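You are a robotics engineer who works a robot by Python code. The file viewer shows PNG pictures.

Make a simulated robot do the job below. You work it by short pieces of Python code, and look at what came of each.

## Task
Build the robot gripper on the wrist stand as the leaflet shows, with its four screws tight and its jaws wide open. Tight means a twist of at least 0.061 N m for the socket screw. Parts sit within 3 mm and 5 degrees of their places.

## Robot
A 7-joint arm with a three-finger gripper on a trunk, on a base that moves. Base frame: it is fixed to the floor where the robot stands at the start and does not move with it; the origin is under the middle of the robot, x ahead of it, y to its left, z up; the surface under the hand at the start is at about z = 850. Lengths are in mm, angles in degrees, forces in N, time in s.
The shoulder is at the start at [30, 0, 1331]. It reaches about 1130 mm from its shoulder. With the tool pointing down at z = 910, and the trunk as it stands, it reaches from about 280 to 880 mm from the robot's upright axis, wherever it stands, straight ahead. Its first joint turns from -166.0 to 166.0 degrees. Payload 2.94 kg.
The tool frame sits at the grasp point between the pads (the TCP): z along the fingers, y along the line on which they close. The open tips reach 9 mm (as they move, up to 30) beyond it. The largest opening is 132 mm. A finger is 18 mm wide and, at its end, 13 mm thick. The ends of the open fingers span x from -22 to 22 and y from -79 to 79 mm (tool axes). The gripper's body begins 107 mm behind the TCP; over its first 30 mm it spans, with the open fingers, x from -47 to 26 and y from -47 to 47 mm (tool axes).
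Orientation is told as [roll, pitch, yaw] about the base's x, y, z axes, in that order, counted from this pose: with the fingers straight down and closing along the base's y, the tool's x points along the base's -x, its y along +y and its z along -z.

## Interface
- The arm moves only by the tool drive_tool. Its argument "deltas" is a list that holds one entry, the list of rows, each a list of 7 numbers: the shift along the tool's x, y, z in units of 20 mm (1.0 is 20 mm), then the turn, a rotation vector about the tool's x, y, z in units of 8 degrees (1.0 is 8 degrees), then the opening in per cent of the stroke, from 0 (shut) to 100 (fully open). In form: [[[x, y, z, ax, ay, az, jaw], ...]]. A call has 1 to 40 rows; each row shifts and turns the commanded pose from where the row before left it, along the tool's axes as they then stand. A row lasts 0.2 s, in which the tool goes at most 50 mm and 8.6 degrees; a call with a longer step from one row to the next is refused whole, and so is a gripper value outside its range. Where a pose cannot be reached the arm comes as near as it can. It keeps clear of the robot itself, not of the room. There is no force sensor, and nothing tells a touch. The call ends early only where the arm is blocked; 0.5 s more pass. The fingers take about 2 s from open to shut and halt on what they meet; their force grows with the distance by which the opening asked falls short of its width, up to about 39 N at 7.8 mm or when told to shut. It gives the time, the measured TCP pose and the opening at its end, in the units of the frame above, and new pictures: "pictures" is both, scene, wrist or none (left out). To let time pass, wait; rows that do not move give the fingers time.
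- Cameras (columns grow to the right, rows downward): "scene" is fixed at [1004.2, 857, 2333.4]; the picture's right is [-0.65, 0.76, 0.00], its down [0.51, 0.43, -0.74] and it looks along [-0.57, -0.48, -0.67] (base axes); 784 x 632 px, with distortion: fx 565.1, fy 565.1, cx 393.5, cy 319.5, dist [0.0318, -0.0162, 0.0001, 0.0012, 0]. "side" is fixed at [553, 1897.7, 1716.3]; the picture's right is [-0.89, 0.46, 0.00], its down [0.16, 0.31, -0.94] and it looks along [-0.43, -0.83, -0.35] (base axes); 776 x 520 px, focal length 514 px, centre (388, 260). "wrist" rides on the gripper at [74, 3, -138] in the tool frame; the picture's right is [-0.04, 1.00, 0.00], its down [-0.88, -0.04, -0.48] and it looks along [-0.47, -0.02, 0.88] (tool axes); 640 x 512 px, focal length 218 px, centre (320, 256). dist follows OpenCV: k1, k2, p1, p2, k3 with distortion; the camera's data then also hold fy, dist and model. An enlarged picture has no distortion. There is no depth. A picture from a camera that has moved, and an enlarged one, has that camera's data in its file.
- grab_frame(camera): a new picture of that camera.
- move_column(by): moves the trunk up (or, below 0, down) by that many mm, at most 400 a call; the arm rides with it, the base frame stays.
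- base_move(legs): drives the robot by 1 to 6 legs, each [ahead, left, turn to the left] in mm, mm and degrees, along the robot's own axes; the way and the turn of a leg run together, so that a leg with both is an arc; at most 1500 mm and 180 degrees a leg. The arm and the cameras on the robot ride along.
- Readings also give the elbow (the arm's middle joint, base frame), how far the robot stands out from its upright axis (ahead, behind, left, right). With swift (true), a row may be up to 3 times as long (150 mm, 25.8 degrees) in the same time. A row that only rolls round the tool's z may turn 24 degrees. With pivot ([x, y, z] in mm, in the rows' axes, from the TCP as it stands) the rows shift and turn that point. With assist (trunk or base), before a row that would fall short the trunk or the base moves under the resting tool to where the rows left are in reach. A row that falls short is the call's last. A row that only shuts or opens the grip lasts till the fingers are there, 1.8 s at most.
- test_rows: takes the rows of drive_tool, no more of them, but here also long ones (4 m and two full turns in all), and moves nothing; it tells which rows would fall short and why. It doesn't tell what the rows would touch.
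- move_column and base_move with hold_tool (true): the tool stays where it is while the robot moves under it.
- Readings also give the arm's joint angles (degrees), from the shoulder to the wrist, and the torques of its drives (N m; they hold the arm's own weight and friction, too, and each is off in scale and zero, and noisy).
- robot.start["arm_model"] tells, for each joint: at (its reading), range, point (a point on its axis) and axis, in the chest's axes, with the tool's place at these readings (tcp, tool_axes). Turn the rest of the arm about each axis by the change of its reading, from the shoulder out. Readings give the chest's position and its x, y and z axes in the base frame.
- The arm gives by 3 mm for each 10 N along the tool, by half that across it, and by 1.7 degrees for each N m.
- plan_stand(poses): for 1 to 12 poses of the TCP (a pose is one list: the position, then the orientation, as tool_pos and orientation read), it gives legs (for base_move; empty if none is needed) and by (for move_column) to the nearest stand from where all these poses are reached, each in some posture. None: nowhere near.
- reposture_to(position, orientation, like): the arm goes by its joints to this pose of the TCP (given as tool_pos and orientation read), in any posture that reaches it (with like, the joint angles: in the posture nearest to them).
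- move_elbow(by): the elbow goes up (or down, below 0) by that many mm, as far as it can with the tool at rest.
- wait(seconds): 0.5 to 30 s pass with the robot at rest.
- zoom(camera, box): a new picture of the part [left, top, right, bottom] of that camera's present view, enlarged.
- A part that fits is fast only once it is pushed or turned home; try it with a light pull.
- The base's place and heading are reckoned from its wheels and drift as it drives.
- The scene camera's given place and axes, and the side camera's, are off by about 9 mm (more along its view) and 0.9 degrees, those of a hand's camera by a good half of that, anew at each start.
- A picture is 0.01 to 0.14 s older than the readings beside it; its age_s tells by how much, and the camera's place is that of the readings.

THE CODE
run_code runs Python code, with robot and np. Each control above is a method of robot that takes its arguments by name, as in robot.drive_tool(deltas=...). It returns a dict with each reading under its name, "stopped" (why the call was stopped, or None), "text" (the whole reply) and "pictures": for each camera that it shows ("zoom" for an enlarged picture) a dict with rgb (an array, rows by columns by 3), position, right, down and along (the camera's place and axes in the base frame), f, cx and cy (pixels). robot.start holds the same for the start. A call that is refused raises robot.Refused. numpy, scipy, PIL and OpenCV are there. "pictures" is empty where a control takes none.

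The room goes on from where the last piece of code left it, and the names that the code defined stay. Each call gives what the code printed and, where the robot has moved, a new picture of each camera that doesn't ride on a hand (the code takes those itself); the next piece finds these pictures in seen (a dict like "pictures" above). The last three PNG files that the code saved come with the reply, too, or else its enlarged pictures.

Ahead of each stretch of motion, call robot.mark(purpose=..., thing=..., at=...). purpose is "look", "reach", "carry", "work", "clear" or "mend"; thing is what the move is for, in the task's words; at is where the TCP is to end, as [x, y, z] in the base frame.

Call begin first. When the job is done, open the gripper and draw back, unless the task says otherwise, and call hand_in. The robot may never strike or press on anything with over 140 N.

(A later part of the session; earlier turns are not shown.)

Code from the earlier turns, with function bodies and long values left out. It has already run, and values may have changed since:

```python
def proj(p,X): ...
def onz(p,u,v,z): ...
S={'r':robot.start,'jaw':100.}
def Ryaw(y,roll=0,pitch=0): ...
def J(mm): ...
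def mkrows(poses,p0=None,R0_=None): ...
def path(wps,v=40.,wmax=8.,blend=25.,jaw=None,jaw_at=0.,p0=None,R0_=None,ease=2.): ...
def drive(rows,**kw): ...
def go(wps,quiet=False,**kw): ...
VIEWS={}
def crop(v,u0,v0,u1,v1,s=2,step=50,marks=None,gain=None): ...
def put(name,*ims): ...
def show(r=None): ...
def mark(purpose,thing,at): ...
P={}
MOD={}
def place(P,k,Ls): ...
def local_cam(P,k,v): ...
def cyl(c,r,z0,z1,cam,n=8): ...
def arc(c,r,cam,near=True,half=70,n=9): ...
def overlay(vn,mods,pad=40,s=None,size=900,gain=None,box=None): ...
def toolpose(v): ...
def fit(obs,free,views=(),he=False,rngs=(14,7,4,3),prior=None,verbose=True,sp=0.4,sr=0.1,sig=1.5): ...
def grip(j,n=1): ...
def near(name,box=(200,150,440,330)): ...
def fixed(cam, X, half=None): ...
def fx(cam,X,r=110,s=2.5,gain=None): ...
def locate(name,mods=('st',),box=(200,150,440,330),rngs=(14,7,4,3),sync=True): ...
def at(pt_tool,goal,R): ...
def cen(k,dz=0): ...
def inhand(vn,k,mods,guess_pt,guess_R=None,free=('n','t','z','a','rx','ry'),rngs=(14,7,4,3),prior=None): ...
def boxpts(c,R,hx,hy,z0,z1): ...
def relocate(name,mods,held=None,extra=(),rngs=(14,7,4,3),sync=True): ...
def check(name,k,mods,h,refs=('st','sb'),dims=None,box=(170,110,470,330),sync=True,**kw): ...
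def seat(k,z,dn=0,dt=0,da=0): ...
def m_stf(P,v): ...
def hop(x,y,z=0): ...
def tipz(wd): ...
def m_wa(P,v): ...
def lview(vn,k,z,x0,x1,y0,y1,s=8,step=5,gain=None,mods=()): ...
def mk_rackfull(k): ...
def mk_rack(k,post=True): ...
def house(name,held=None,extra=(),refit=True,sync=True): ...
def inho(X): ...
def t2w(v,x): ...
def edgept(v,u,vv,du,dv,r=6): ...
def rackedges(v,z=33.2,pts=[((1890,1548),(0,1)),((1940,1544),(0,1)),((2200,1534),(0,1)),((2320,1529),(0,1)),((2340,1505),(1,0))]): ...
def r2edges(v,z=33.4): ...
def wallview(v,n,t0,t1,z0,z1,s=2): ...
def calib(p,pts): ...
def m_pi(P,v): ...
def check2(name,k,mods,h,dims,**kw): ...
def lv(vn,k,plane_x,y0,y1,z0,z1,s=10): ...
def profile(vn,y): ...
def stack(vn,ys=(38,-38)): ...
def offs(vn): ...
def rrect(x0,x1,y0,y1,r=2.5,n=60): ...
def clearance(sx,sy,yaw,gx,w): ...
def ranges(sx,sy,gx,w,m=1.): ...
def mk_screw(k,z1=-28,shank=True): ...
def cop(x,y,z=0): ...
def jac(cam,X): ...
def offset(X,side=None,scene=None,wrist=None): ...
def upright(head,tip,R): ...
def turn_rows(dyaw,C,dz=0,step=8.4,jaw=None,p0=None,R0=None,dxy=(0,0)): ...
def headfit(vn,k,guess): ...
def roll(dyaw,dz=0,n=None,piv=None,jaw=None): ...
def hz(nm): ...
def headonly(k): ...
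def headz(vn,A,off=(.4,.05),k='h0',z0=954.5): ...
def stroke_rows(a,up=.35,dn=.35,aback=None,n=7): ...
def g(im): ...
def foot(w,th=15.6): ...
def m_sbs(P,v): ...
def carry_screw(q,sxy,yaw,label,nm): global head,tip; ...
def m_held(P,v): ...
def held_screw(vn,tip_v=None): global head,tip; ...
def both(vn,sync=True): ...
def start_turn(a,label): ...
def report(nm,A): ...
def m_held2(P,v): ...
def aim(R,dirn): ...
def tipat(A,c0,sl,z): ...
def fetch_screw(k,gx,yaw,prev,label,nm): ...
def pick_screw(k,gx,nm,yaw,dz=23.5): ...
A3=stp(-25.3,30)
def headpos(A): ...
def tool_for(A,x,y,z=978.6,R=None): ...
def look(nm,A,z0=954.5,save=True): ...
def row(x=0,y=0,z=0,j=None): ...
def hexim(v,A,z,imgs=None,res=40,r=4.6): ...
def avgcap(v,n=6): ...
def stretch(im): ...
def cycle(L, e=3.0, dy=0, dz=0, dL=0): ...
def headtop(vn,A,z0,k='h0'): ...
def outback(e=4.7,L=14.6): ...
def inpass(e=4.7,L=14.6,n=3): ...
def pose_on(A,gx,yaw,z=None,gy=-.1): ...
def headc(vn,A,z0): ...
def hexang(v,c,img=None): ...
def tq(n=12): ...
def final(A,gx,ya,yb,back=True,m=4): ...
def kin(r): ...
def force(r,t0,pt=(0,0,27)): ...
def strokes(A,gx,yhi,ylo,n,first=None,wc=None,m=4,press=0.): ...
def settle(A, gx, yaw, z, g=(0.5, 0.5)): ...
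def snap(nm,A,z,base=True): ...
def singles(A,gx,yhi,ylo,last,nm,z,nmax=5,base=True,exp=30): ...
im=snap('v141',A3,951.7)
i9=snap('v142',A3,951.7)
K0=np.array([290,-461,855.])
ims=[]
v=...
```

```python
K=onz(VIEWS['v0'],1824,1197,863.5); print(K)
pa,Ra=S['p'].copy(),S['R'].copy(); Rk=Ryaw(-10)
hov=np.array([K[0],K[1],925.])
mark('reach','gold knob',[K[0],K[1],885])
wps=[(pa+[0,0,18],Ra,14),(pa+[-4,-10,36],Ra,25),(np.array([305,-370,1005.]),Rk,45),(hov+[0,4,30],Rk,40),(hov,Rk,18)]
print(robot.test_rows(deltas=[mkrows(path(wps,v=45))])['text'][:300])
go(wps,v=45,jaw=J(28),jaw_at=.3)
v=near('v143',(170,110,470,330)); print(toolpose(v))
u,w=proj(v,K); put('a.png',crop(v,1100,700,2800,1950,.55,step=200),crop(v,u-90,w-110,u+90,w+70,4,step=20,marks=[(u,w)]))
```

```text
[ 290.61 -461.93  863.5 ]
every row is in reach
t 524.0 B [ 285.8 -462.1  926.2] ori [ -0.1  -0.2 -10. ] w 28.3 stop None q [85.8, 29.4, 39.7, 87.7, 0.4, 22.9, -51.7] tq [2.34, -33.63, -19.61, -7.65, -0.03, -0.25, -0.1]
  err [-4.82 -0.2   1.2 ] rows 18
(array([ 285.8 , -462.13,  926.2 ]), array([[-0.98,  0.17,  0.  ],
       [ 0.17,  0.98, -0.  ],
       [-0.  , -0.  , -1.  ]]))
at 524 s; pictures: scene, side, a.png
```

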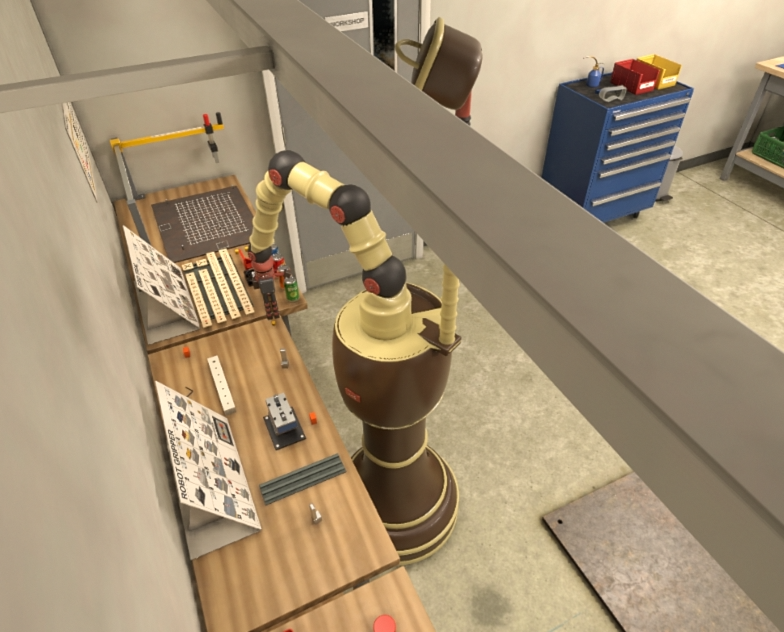

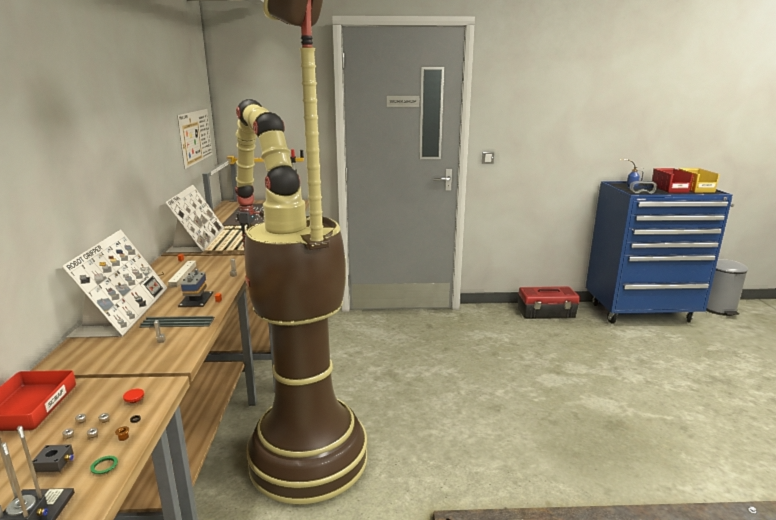

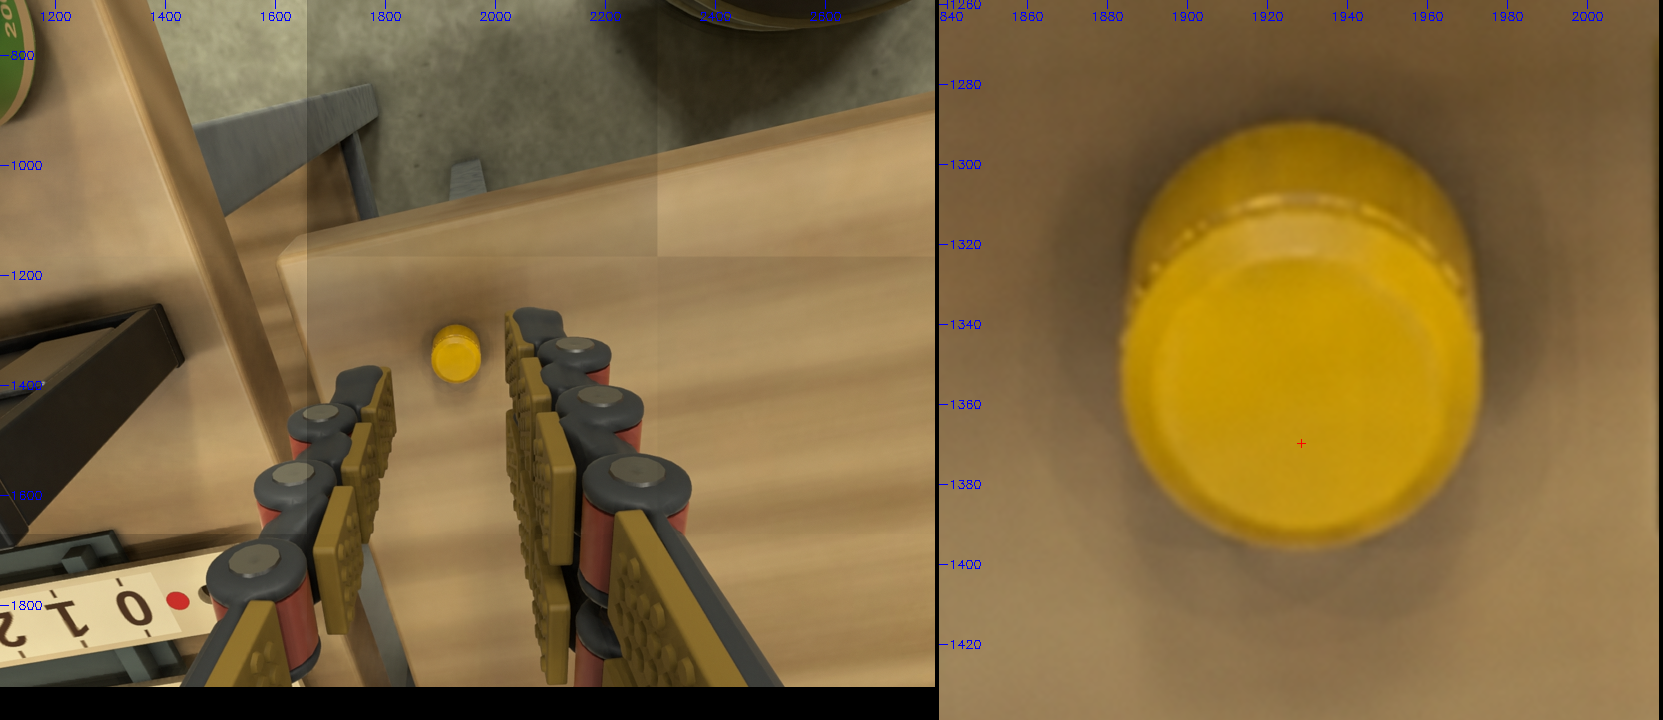

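```python
def m_kn(P,v):
    k='kn'; cam=local_cam(P,k,v); R,H=P['kn.R'],P['kn.H']   # origin: bottom centre
    Ls=[arc([0,0,.2],R,cam,True,60,18),arc([0,0,H-P['kn.c']],R,cam,False,75,22),arc([0,0,H],P['kn.r'],cam,True,40,8),arc([0,0,H],P['kn.r'],cam,False,40,8)]
    return place(P,k,Ls)
MOD['kn']=m_kn
v=VIEWS['v143']; v['mask']*=0; v['gmin']=3
c=onz(v,1928.5,1357,862.); P.update({'kn.n':c[0],'kn.t':c[1],'kn.z':848.,'kn.a':0,'kn.rx':0,'kn.ry':0,'kn.R':7.5,'kn.H':14.,'kn.c':1.5,'kn.r':6.})
fit([('v143','kn')],['kn.n','kn.t','kn.R','kn.H','kn.c','kn.r'],sig=.7,rngs=(7,4,3),prior={'kn.c':(1.5,.5)})
put('a.png',overlay('v143',['kn'],pad=15,s=5))
print(S['R'].T@(cen('kn')-S['p']))
```

```text
kn.n=289.56(0.10) kn.t=-461.76(0.04) kn.R=7.41(0.08) kn.H=12.83(0.30) kn.c=1.46(0.26) kn.r=5.92(0.04)
   v143/kn:56/56,0.12
[-3.37  1.16 78.21]
at 524 s; pictures: a.png
```

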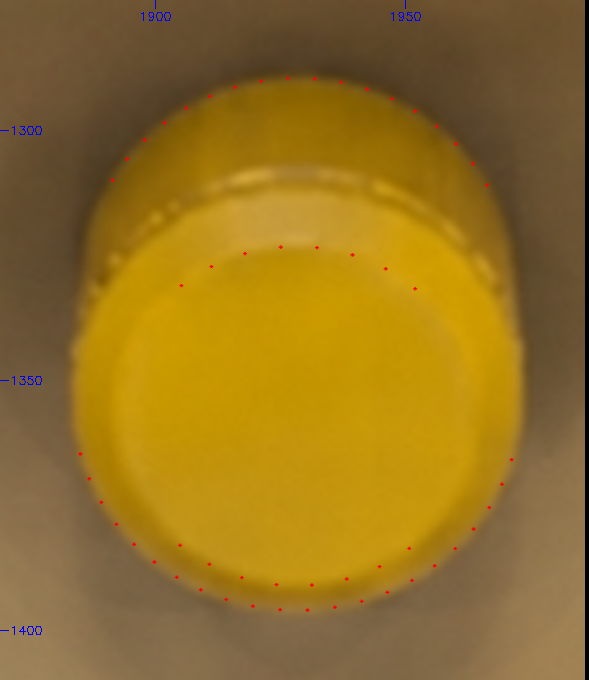

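```python
tg=at([0,0,35.],cen('kn'),Rk)
go([(tg+[0,0,12],Rk,16),(tg,Rk,8)],v=16,jaw=J(23))
v=near('v144',(200,150,440,300)); v['mask']*=0; v['gmin']=3
fit([('v143','kn'),('v144','kn')],['kn.n','kn.t','kn.z','kn.R','kn.H','kn.c','kn.r'],views=['v144'],sig=.7,rngs=(14,7,4,3),prior={'kn.c':(1.5,.5),'kn.z':(848,1.)},sp=.7,sr=.1)
tp,tR=toolpose(v); print(tR.T@(cen('kn')-tp))
put('a.png',overlay('v144',['kn'],pad=60,s=3),fx('scene',cen('kn')+[0,0,10],50,6))
```

```text
t 525.6 B [ 289.9 -461.4  883.3] ori [  0.1   0.  -10.1] w 23.2 stop None q [85.4, 34.4, 40.7, 84.4, 0.1, 20.3, -51.1] tq [2.85, -34.14, -19.96, -7.73, 0.11, -0.25, -0.17]
  err [0.39 0.4  0.3 ] rows 6
kn.n=289.51(0.35) kn.t=-461.76(0.09) kn.z=848.08(0.97) kn.R=7.39(0.06) kn.H=12.82(0.19) kn.c=1.30(0.15) kn.r=5.90(0.04)
  v144 [ 0.01  0.01 -0.   -0.44 -0.02 -0.26]
   v143/kn:56/56,0.10 v144/kn:55/56,0.09
[-0.08 -0.44 34.97]
at 526 s; pictures: scene, side, a.png
```

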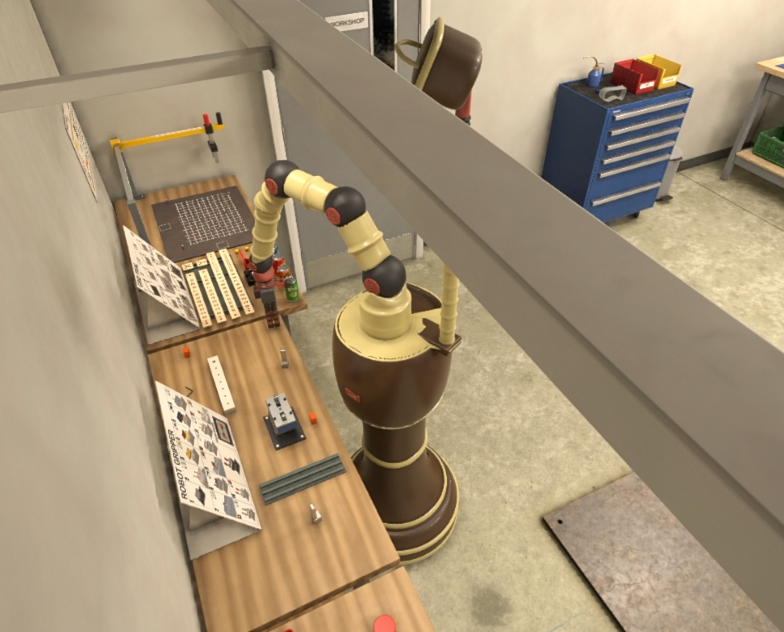

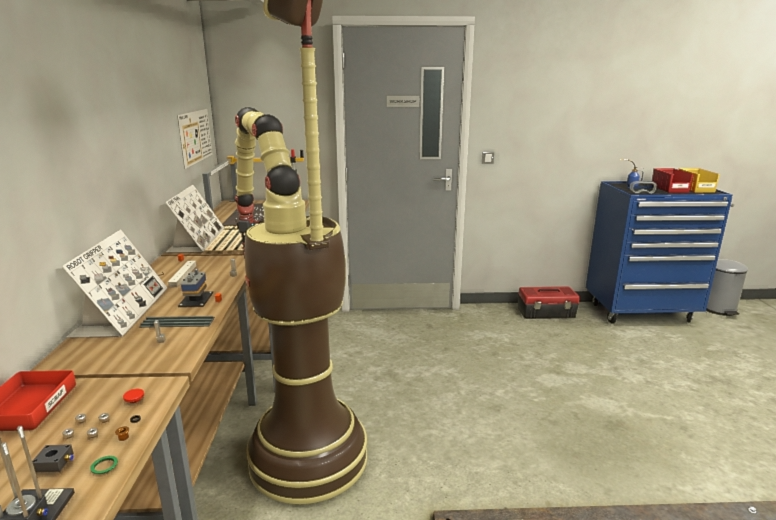

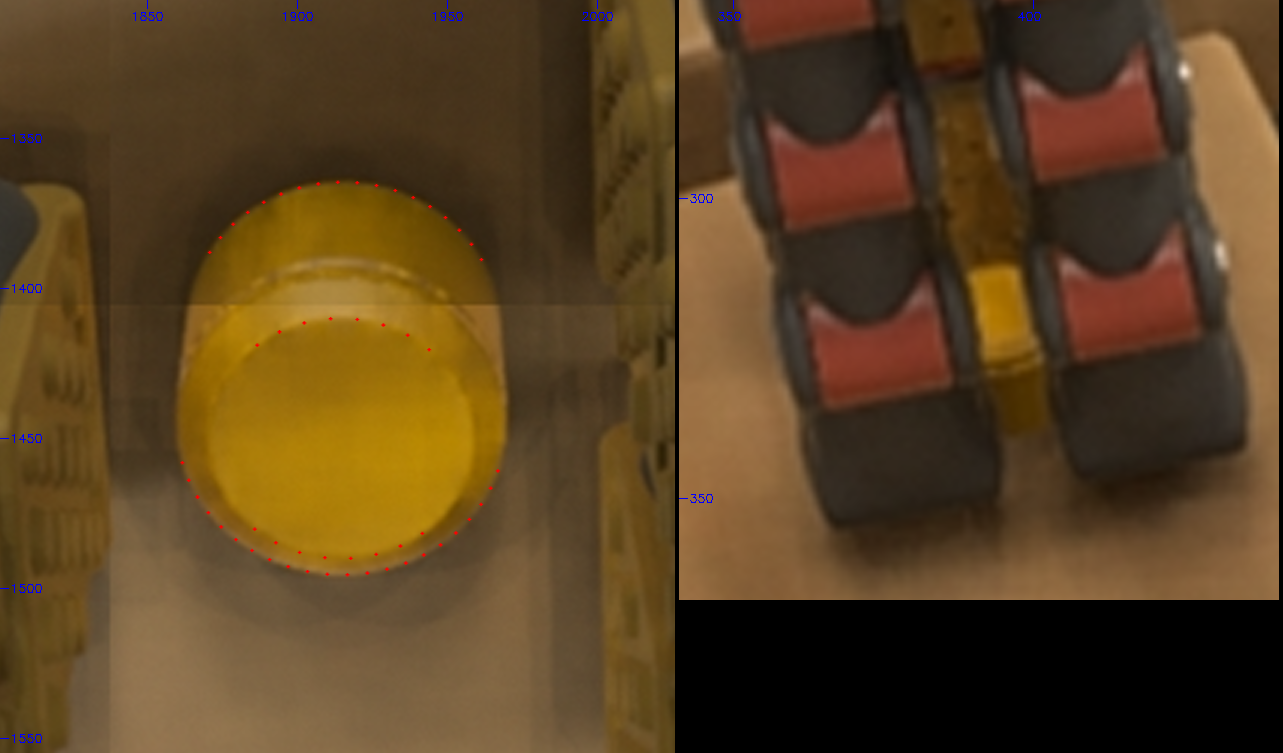

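```python
grip(0)
v=near('v145',(200,150,440,300)); v['mask']*=0; v['gmin']=3
kp,kR=inhand('v145','kn',['kn'],[0,.4,35.],free=('n','t'),rngs=(7,4,3))
im=overlay('v145',['kn'],pad=60,s=2.5)
assert 11<S['r']['gripper_width']<15.5
pa,Ra=S['p'].copy(),S['R'].copy(); Rs=Ryaw(-.5)
SH=np.array([406.6,29.,956.9])
end=at(kp,SH+[0,0,9],Rs)
mark('carry','gold knob',at(kp,[SH[0],SH[1],947.5],Rs))
go([(pa+[0,0,30],Ra,20),(np.array([300,-400,1000.]),Ra,42),(end+[-8,-30,26],Rs,45),(end+[0,0,14],Rs,25),(end,Rs,12)],v=45,blend=18)
v=locate('v146',('co','sb'),box=(170,110,470,330))
put('a.png',im,crop(v,1500,1000,2400,1750,.9,step=100),fx('side',SH+[0,0,8],40,7))
```

```text
t 527.0 B [ 290.2 -461.7  883.7] ori [  0.1   0.1 -10.1] w 13.5 stop None q [85.4, 34.4, 40.6, 84.3, 0.0, 20.5, -51.0] tq [2.37, -34.6, -19.56, -7.28, 0.05, -0.18, -0.14]
kn.n=290.11(0.02) kn.t=-461.27(0.03)
   v145/kn:48/56,0.27
in hand [ 0.1   0.33 35.  ] [0. 0. 0.]
t 531.7 B [408.9  29.2 997.8] ori [-0.1 -0.2 -0.6] w 13.5 stop None q [22.0, 5.8, 45.5, 112.8, -0.3, 15.5, 3.3] tq [2.59, -22.7, -17.15, -6.57, -0.01, -0.28, -0.09]
  err [ 2.23  0.49 -3.1 ] rows 18
v146 tool [408.57  29.96 999.64] [-0.13 -0.17 -0.69] corr [-0.03  0.03 -0.09 -0.36  0.8   1.84] ['co 96 pts 0.32', 'sb 63 pts 0.34']
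at 532 s; pictures: scene, side, a.png
```

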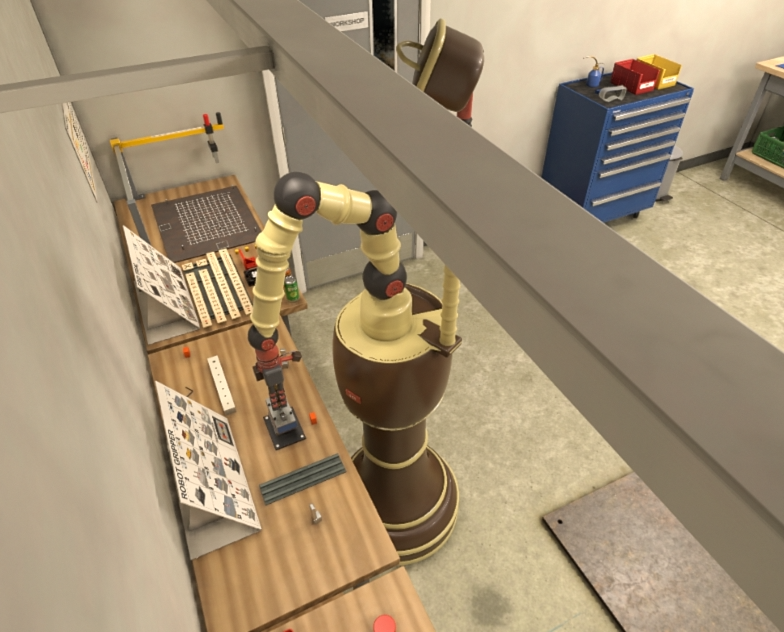

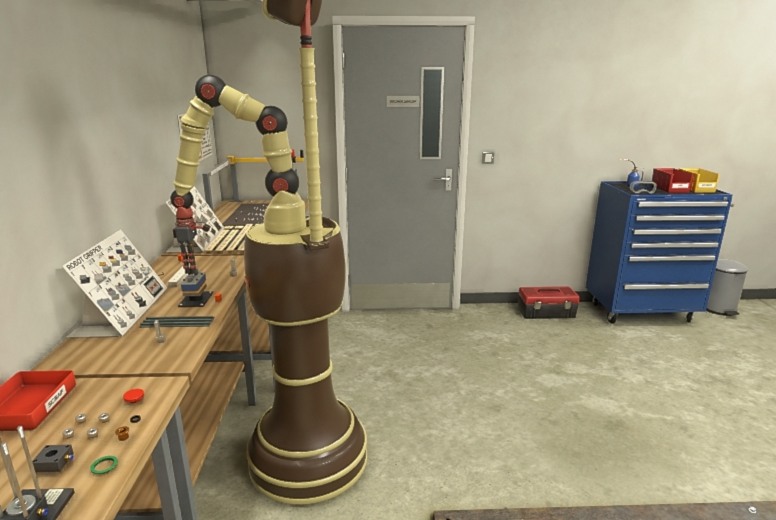

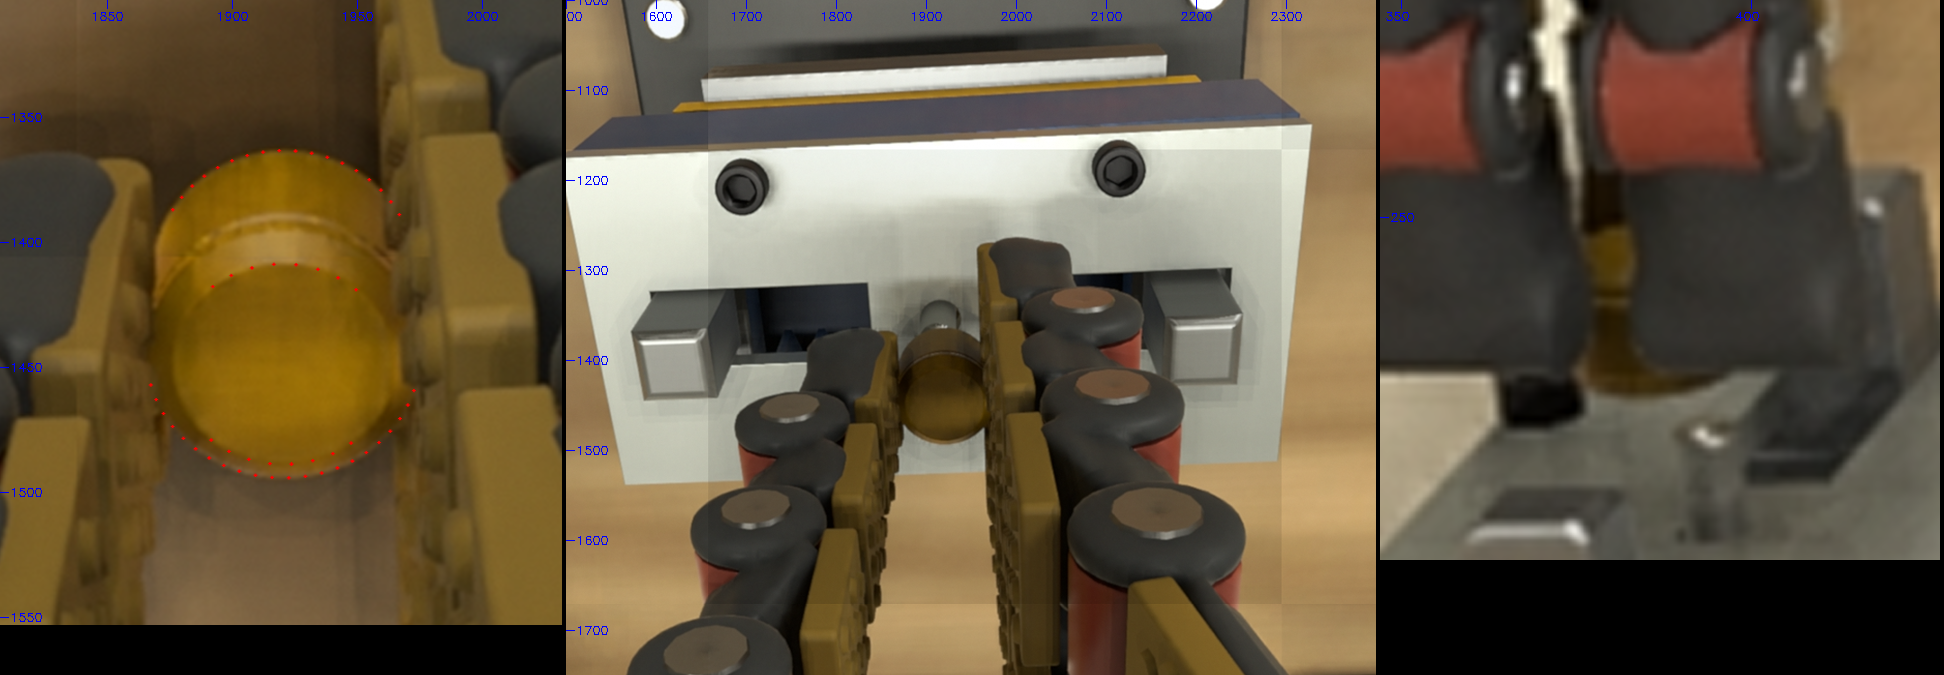

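```python
def m_sh(P,v):
    k='sh'; cam=local_cam(P,k,v)
    return place(P,k,[arc([0,0,-P['sh.c']],2.98,cam,False,80,16)]+cyl([0,0],2.98,-1.5,-8,cam,5))
MOD['sh']=m_sh
P.update({'sh.n':406.6,'sh.t':29.1,'sh.z':956.9,'sh.a':0,'sh.rx':0,'sh.ry':0,'sh.c':.8})
vs=['v126','v133','v132','v125']
for vn in vs:
    v=VIEWS[vn]; fit([(vn,'co')]+([(vn,'sb')] if vn in('v126','v133','v125') else []),[],views=[vn],rngs=(6,4,3),sp=1.5,sr=.15,sig=.7,verbose=False); v['mask']*=0; v['gmin']=3
fit([(vn,'sh') for vn in vs],['sh.n','sh.t','sh.z'],sig=.7,rngs=(8,4,3))
put('a.png',*[overlay(vn,['sh'],pad=25,s=3.3) for vn in vs+['v146']])
v=VIEWS['v146']; v['mask']*=0; v['gmin']=3
kp,kR=inhand('v146','kn',['kn'],kp,free=('n','t'),rngs=(4,3))
print(cen('kn')-cen('sh'))
```

```text
sh.n=406.41(0.02) sh.t=28.97(0.02) sh.z=957.61(0.06)
   v126/sh:24/26,0.10 v133/sh:25/26,0.12 v132/sh:26/26,0.19 v125/sh:23/26,0.34
kn.n=408.63(0.03) kn.t=30.20(0.04)
   v146/kn:46/56,0.58
in hand [ 0.05  0.31 35.  ] [0. 0. 0.]
[2.22 1.23 7.03]
at 532 s; pictures: a.png
```

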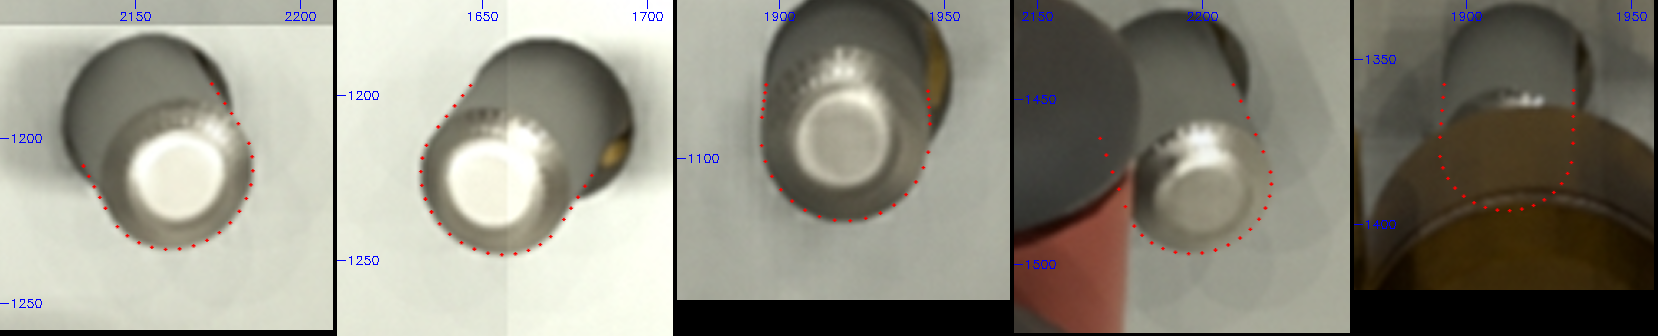

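```python
SH=cen('sh').copy()
T0=np.array([2.6,-22.9,-17.1,-6.2,.02,-.24,-.14])
go([(at(kp,[SH[0],SH[1],960],Rs),Rs,4),(at(kp,[SH[0],SH[1],954],Rs),Rs,3)],v=4,blend=2,ease=1)
def kcheck(nm):
    print('F',force(S['r'],T0,kp)[0].round(1))
    v=locate(nm,('co','sb'),box=(170,110,470,330)); v['mask']*=0; v['gmin']=3
    k2,_=inhand(nm,'kn',['kn'],kp,free=('n','t'),rngs=(6,4,3)); print('knob vs shaft',cen('kn')-SH,'bottom z',cen('kn')[2])
    put(nm[-1]+'k.png',overlay(nm,['kn'],pad=60,s=2.5),fx('side',SH+[0,0,0],40,7)); return k2
k2=kcheck('v147')
```

```text
t 533.0 B [405.3  26.9 988.2] ori [-0.1  0.2 -0.4] w 13.5 stop None q [22.2, 7.0, 46.2, 112.2, 0.1, 14.6, 2.4] tq [2.88, -24.09, -17.23, -5.63, 0.06, -0.16, -0.17]
  err [-1.11 -1.77 -0.8 ] rows 5
F [-0.6 -0.1  1.7]
v147 tool [406.26  28.08 988.67] [-0.03  0.21 -0.37] corr [0.07 0.01 0.03 0.91 1.19 0.47] ['co 80 pts 0.26', 'sb 63 pts 0.32']
kn.n=406.05(0.02) kn.t=28.38(0.03)
   v147/kn:46/56,0.50
in hand [ 0.08  0.31 35.  ] [0. 0. 0.]
knob vs shaft [-0.36 -0.59 -3.94] bottom z 953.66752425144
at 533 s; pictures: scene, side, 7k.png
```

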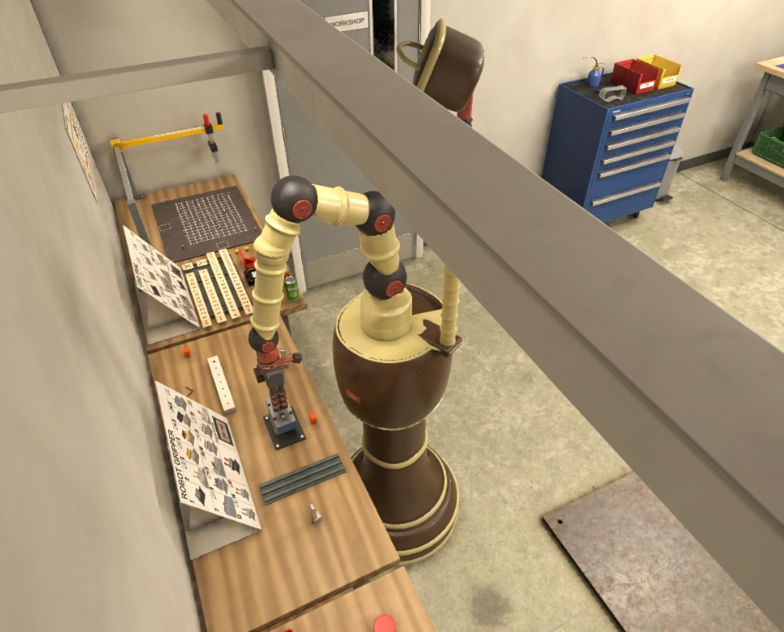

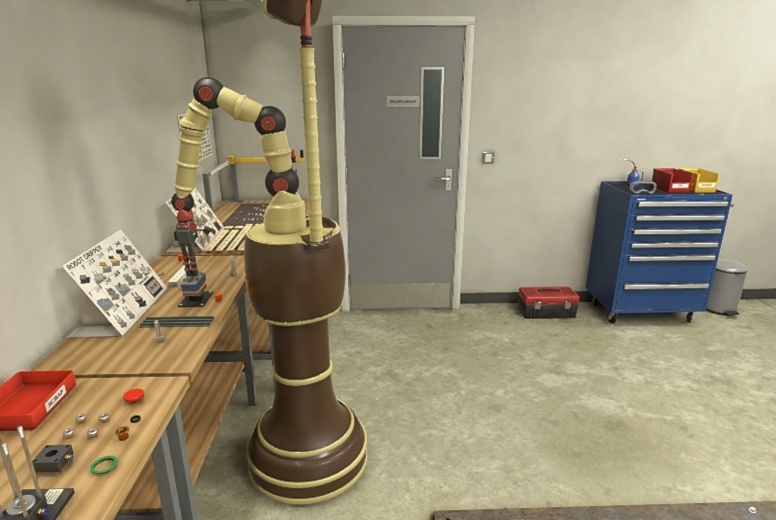

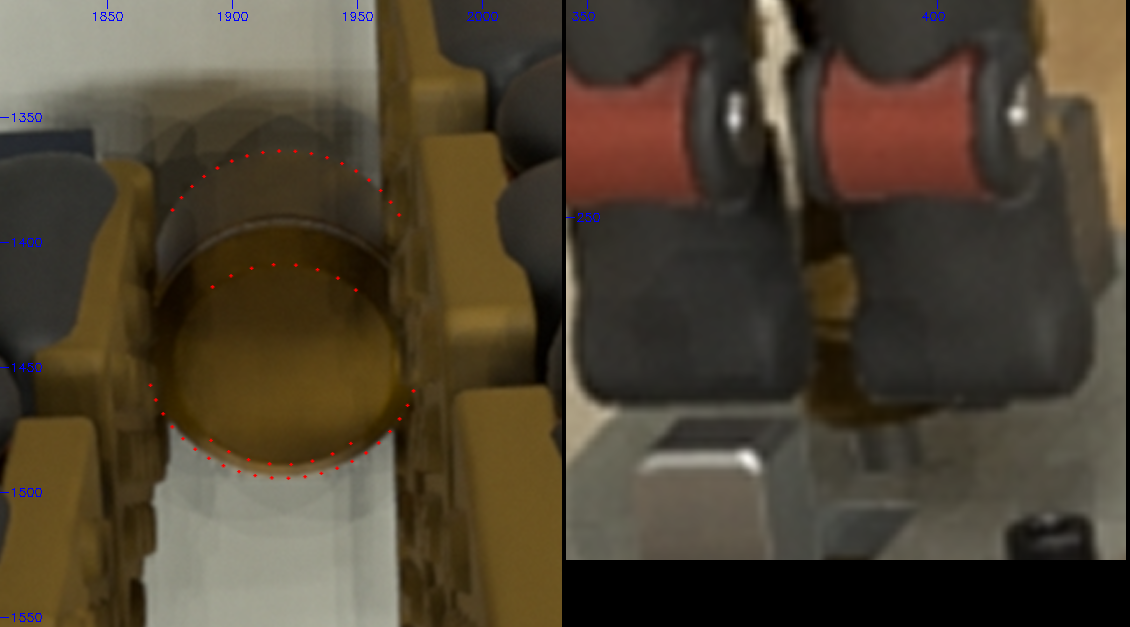

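```python
mark('work','gold knob',at(kp,[SH[0],SH[1],947.5],Rs))
go([(at(kp,[SH[0]-.1,SH[1]-.15,944.],Rs),Rs)],v=3,ease=1)
k2=kcheck('v148')
```

```text
t 534.0 B [406.   28.6 983. ] ori [-0.1  0.  -0.4] w 13.5 stop None q [22.2, 7.7, 46.6, 111.7, 0.2, 13.9, 2.4] tq [2.48, -19.82, -14.29, -5.18, -0.09, -0.5, -0.1]
  err [-0.36  0.1   4.  ] rows 5
F [ 0.7 -0.6 -9.4]
v148 tool [406.87  28.15 983.31] [-0.02  0.1  -0.38] corr [ 0.08  0.1   0.02  0.87 -0.46  0.31] ['co 78 pts 0.26', 'sb 61 pts 0.33']
kn.n=406.70(0.03) kn.t=28.42(0.03)
   v148/kn:43/56,0.62
in hand [ 0.11  0.29 35.  ] [ 0.  0. -0.]
knob vs shaft [ 0.29 -0.55 -9.3 ] bottom z 948.3059918728894
at 534 s; pictures: scene, side, 8k.png
```

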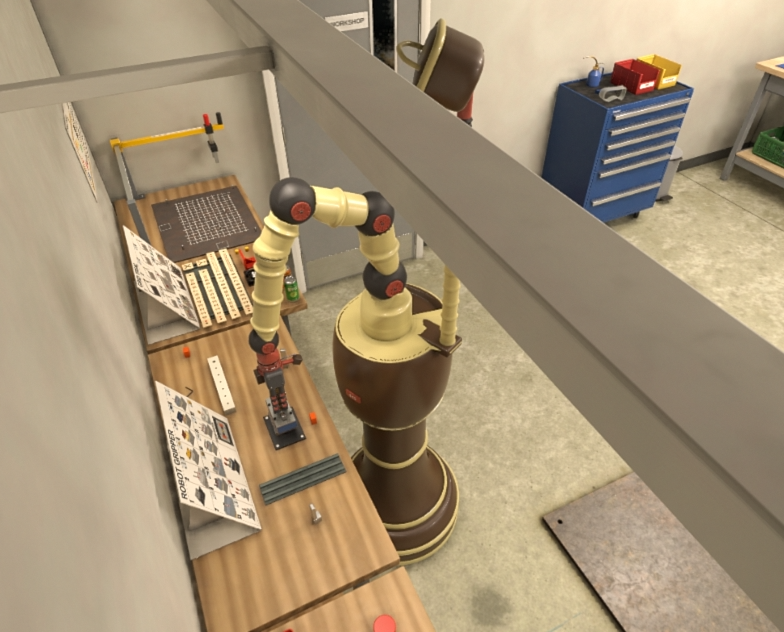

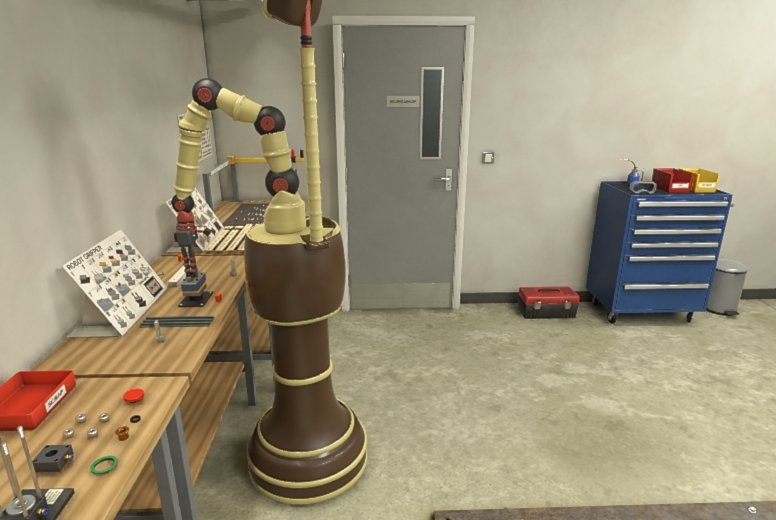

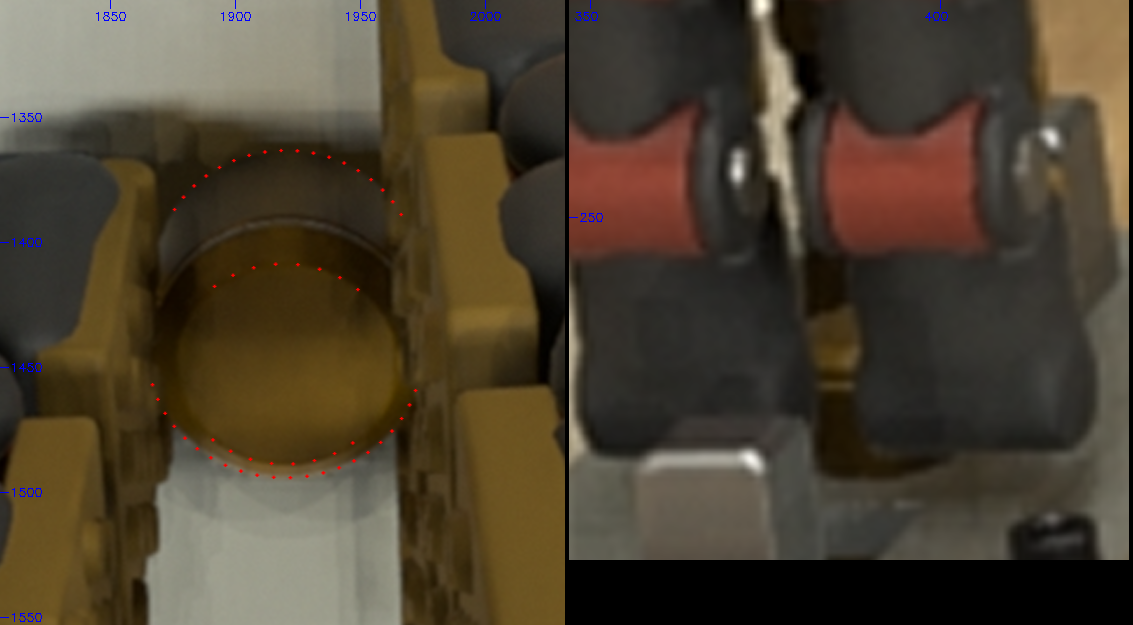

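```python
drive([row(0,0,2.5)]*2); show()
k2=kcheck('v149')
```

```text
t 534.6 B [406.5  29.3 981.5] ori [-0.1 -0.2 -0.4] w 13.5 stop None q [22.0, 7.9, 46.6, 111.4, -0.3, 13.8, 3.0] tq [1.71, -14.66, -10.12, -4.11, 0.05, -0.67, -0.11]
F [  1.5   1.4 -22.9]
v149 tool [407.41  28.36 983.1 ] [-0.07 -0.06 -0.39] corr [ 0.03  0.14  0.01  0.94 -0.9   1.6 ] ['co 75 pts 0.28', 'sb 62 pts 0.32']
kn.n=407.06(0.03) kn.t=28.78(0.04)
   v149/kn:29/56,0.59
in hand [ 0.39  0.46 35.  ] [ 0.  0. -0.]
knob vs shaft [ 0.65 -0.19 -9.51] bottom z 948.09592024611
at 535 s; pictures: scene, side, 9k.png
```

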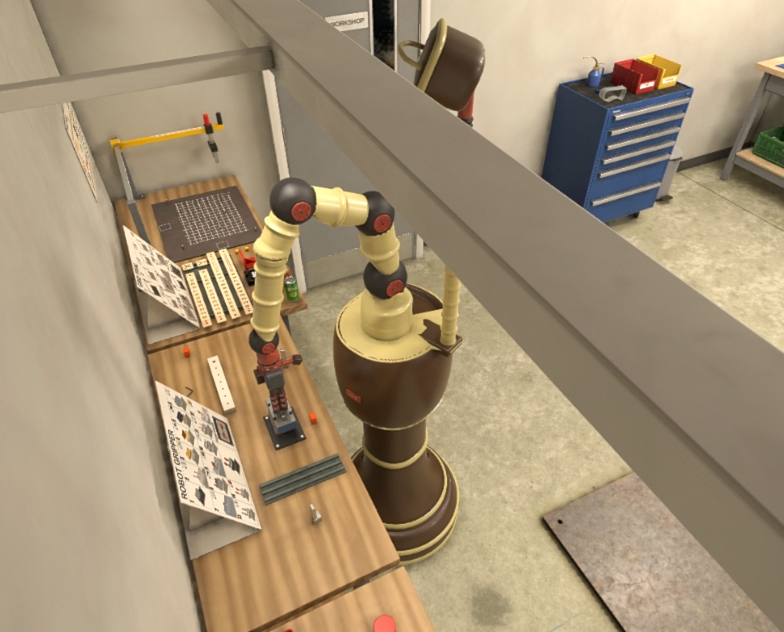

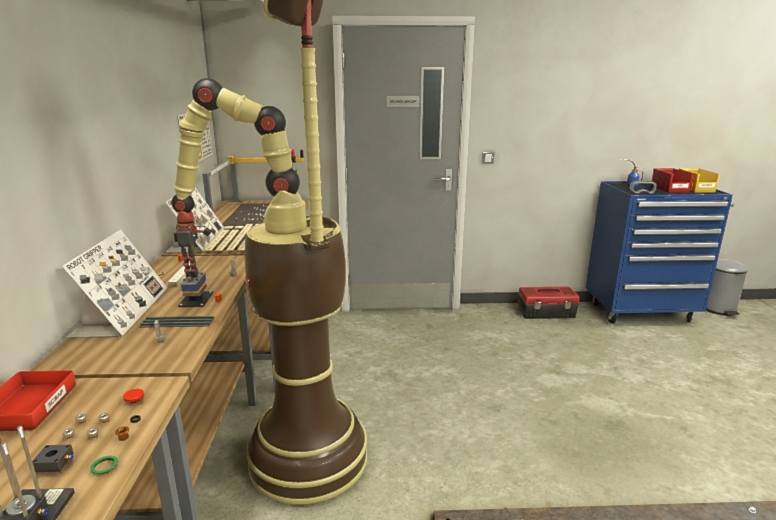

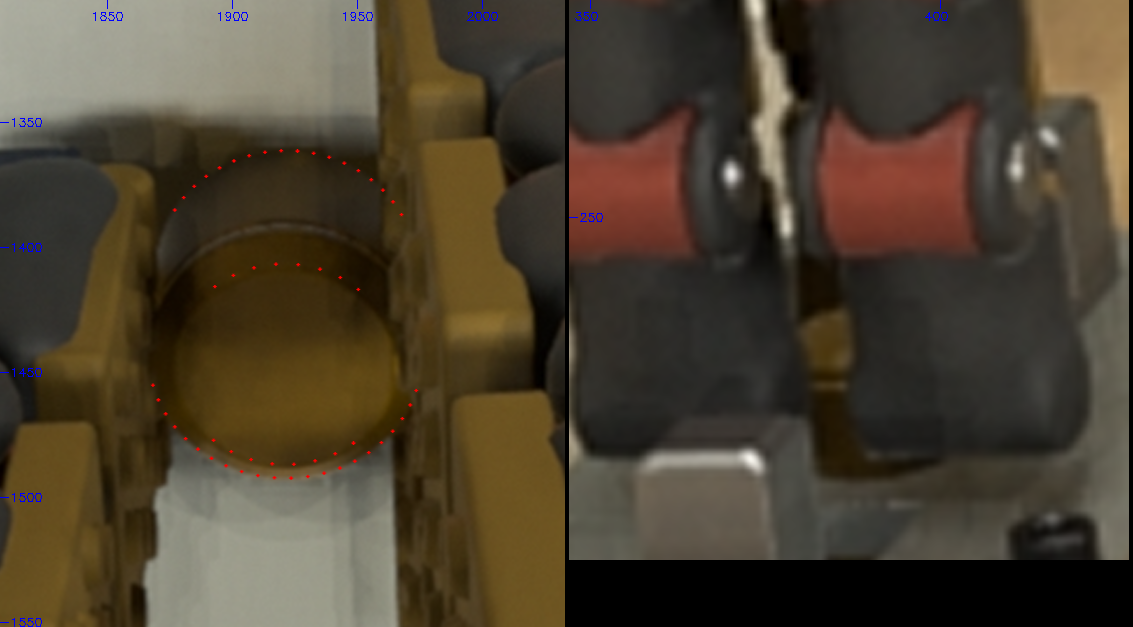

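```python
drive([row(0,0,-5.4)]*2); show()
k2=kcheck('v150')
```

```text
t 535.9 B [406.   28.1 984.4] ori [-0.1 -0.1 -0.4] w 13.5 stop None q [22.0, 7.2, 46.6, 112.1, 0.0, 13.8, 2.7] tq [2.23, -22.82, -15.86, -4.21, -0.03, 0.45, -0.12]
F [-2.5  0.1  0.9]
v150 tool [406.91  28.77 984.44] [-0.05 -0.02 -0.39] corr [0.05 0.08 0.01 0.89 0.69 0.04] ['co 76 pts 0.23', 'sb 63 pts 0.38']
kn.n=406.51(0.03) kn.t=29.22(0.04)
   v150/kn:31/56,0.41
in hand [ 0.42  0.49 35.  ] [-0.  0.  0.]
knob vs shaft [ 0.1   0.25 -8.17] bottom z 949.4437822825879
at 536 s; pictures: scene, side, 0k.png
```

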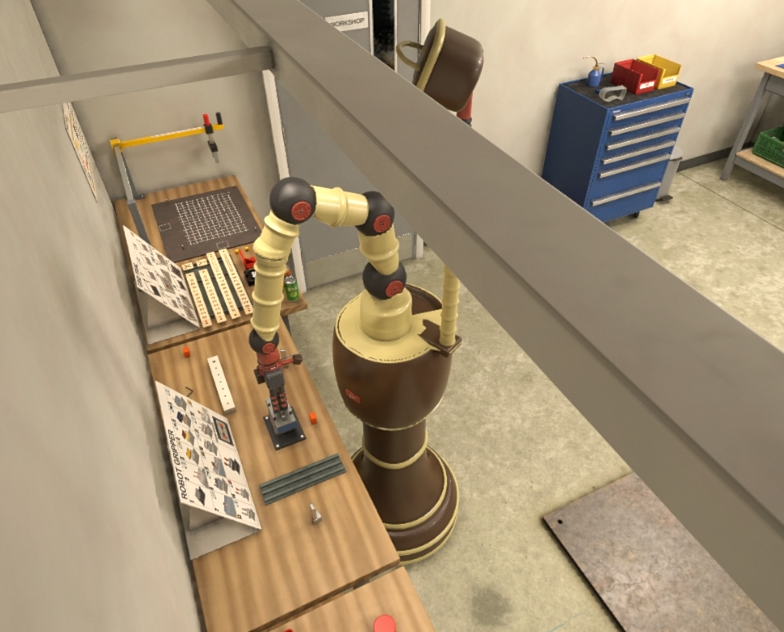

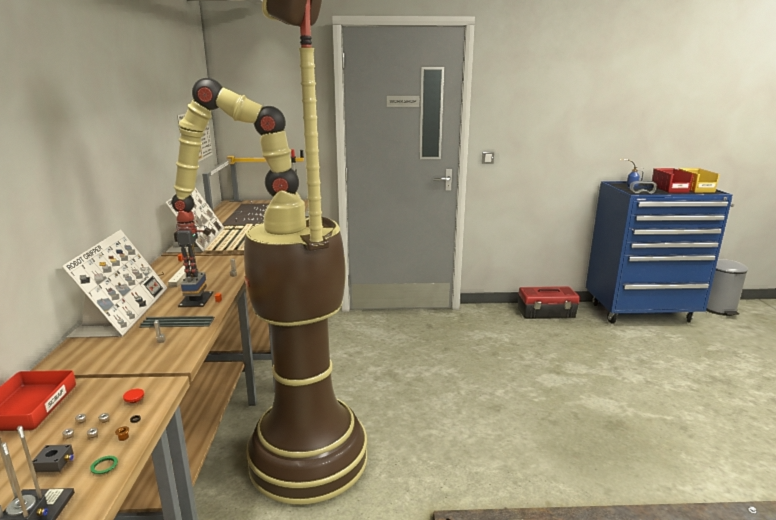

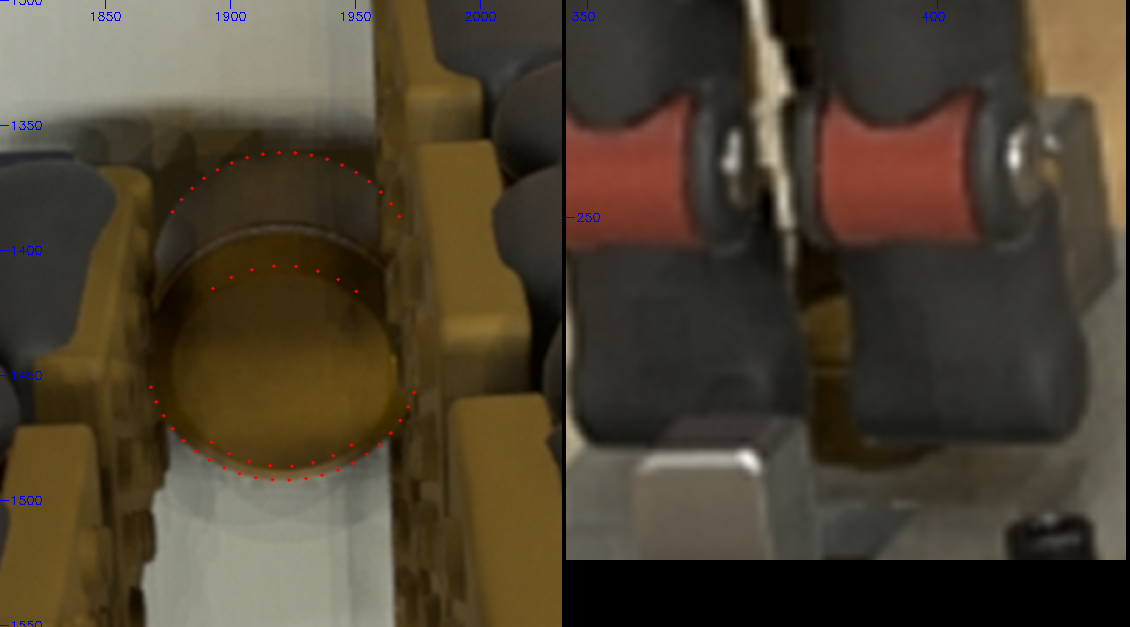

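```python
drive([row(-.4,0,4.),row(0,0,4.),row(0,0,3.5),row(0,0,3.)]); show()
k2=kcheck('v151')
```

```text
t 536.8 B [406.6  28.9 982.5] ori [-0.1 -0.2 -0.4] w 13.7 stop None q [22.0, 8.0, 46.6, 111.3, -0.1, 13.9, 2.9] tq [2.03, -11.13, -7.72, -2.64, -0.01, -0.79, -0.05]
F [  1.8   0.6 -31.2]
v151 tool [406.84  28.89 983.49] [-0.08 -0.18 -0.36] corr [ 0.02  0.02  0.04  0.2  -0.    0.99] ['co 74 pts 0.28', 'sb 64 pts 0.34']
kn.n=406.53(0.03) kn.t=29.33(0.04)
   v151/kn:34/56,0.61
in hand [ 0.42  0.48 35.  ] [0. 0. 0.]
knob vs shaft [ 0.12  0.36 -9.12] bottom z 948.4883864551824
at 537 s; pictures: scene, side, 1k.png
```

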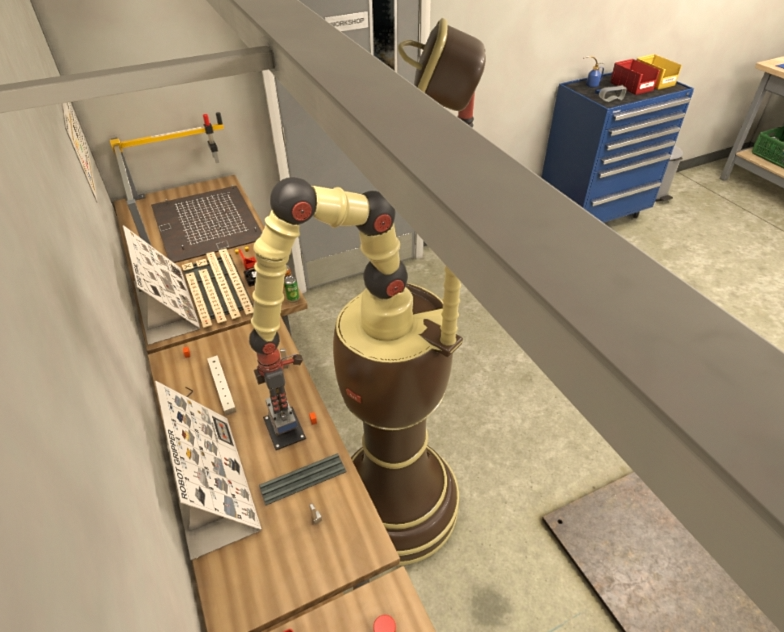

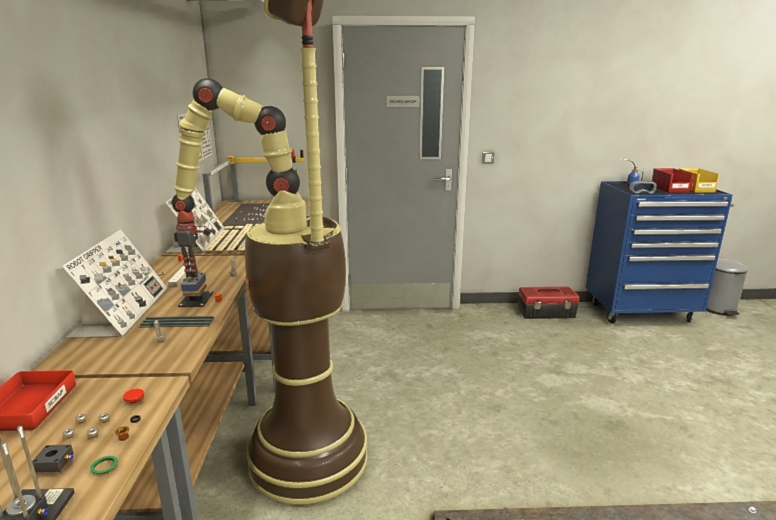

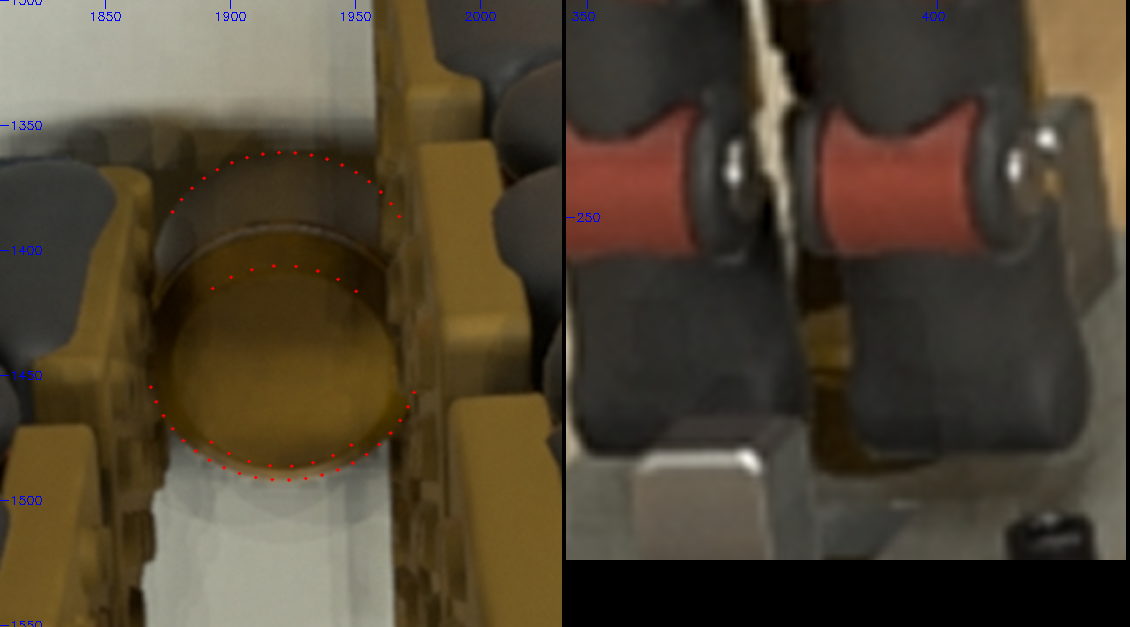

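```python
drive([row(0,0,-5.5)]*3); show()
k2=kcheck('v152')
```

```text
t 538.6 B [407.   28.8 986.7] ori [-0.   0.2 -0.3] w 13.7 stop None q [22.1, 7.3, 46.4, 111.9, 0.0, 14.4, 2.7] tq [2.32, -23.85, -17.02, -5.47, 0.11, -0.28, -0.16]
F [-0.3  1.   0.5]
v152 tool [407.13  28.39 986.51] [-0.06  0.21 -0.37] corr [-0.06  0.01 -0.07  0.14 -0.45 -0.19] ['co 77 pts 0.27', 'sb 63 pts 0.34']
kn.n=406.73(0.02) kn.t=28.81(0.04)
   v152/kn:38/56,0.51
in hand [ 0.27  0.46 35.  ] [0. 0. 0.]
knob vs shaft [ 0.32 -0.16 -6.1 ] bottom z 951.5073418104386
at 539 s; pictures: scene, side, 2k.png
```

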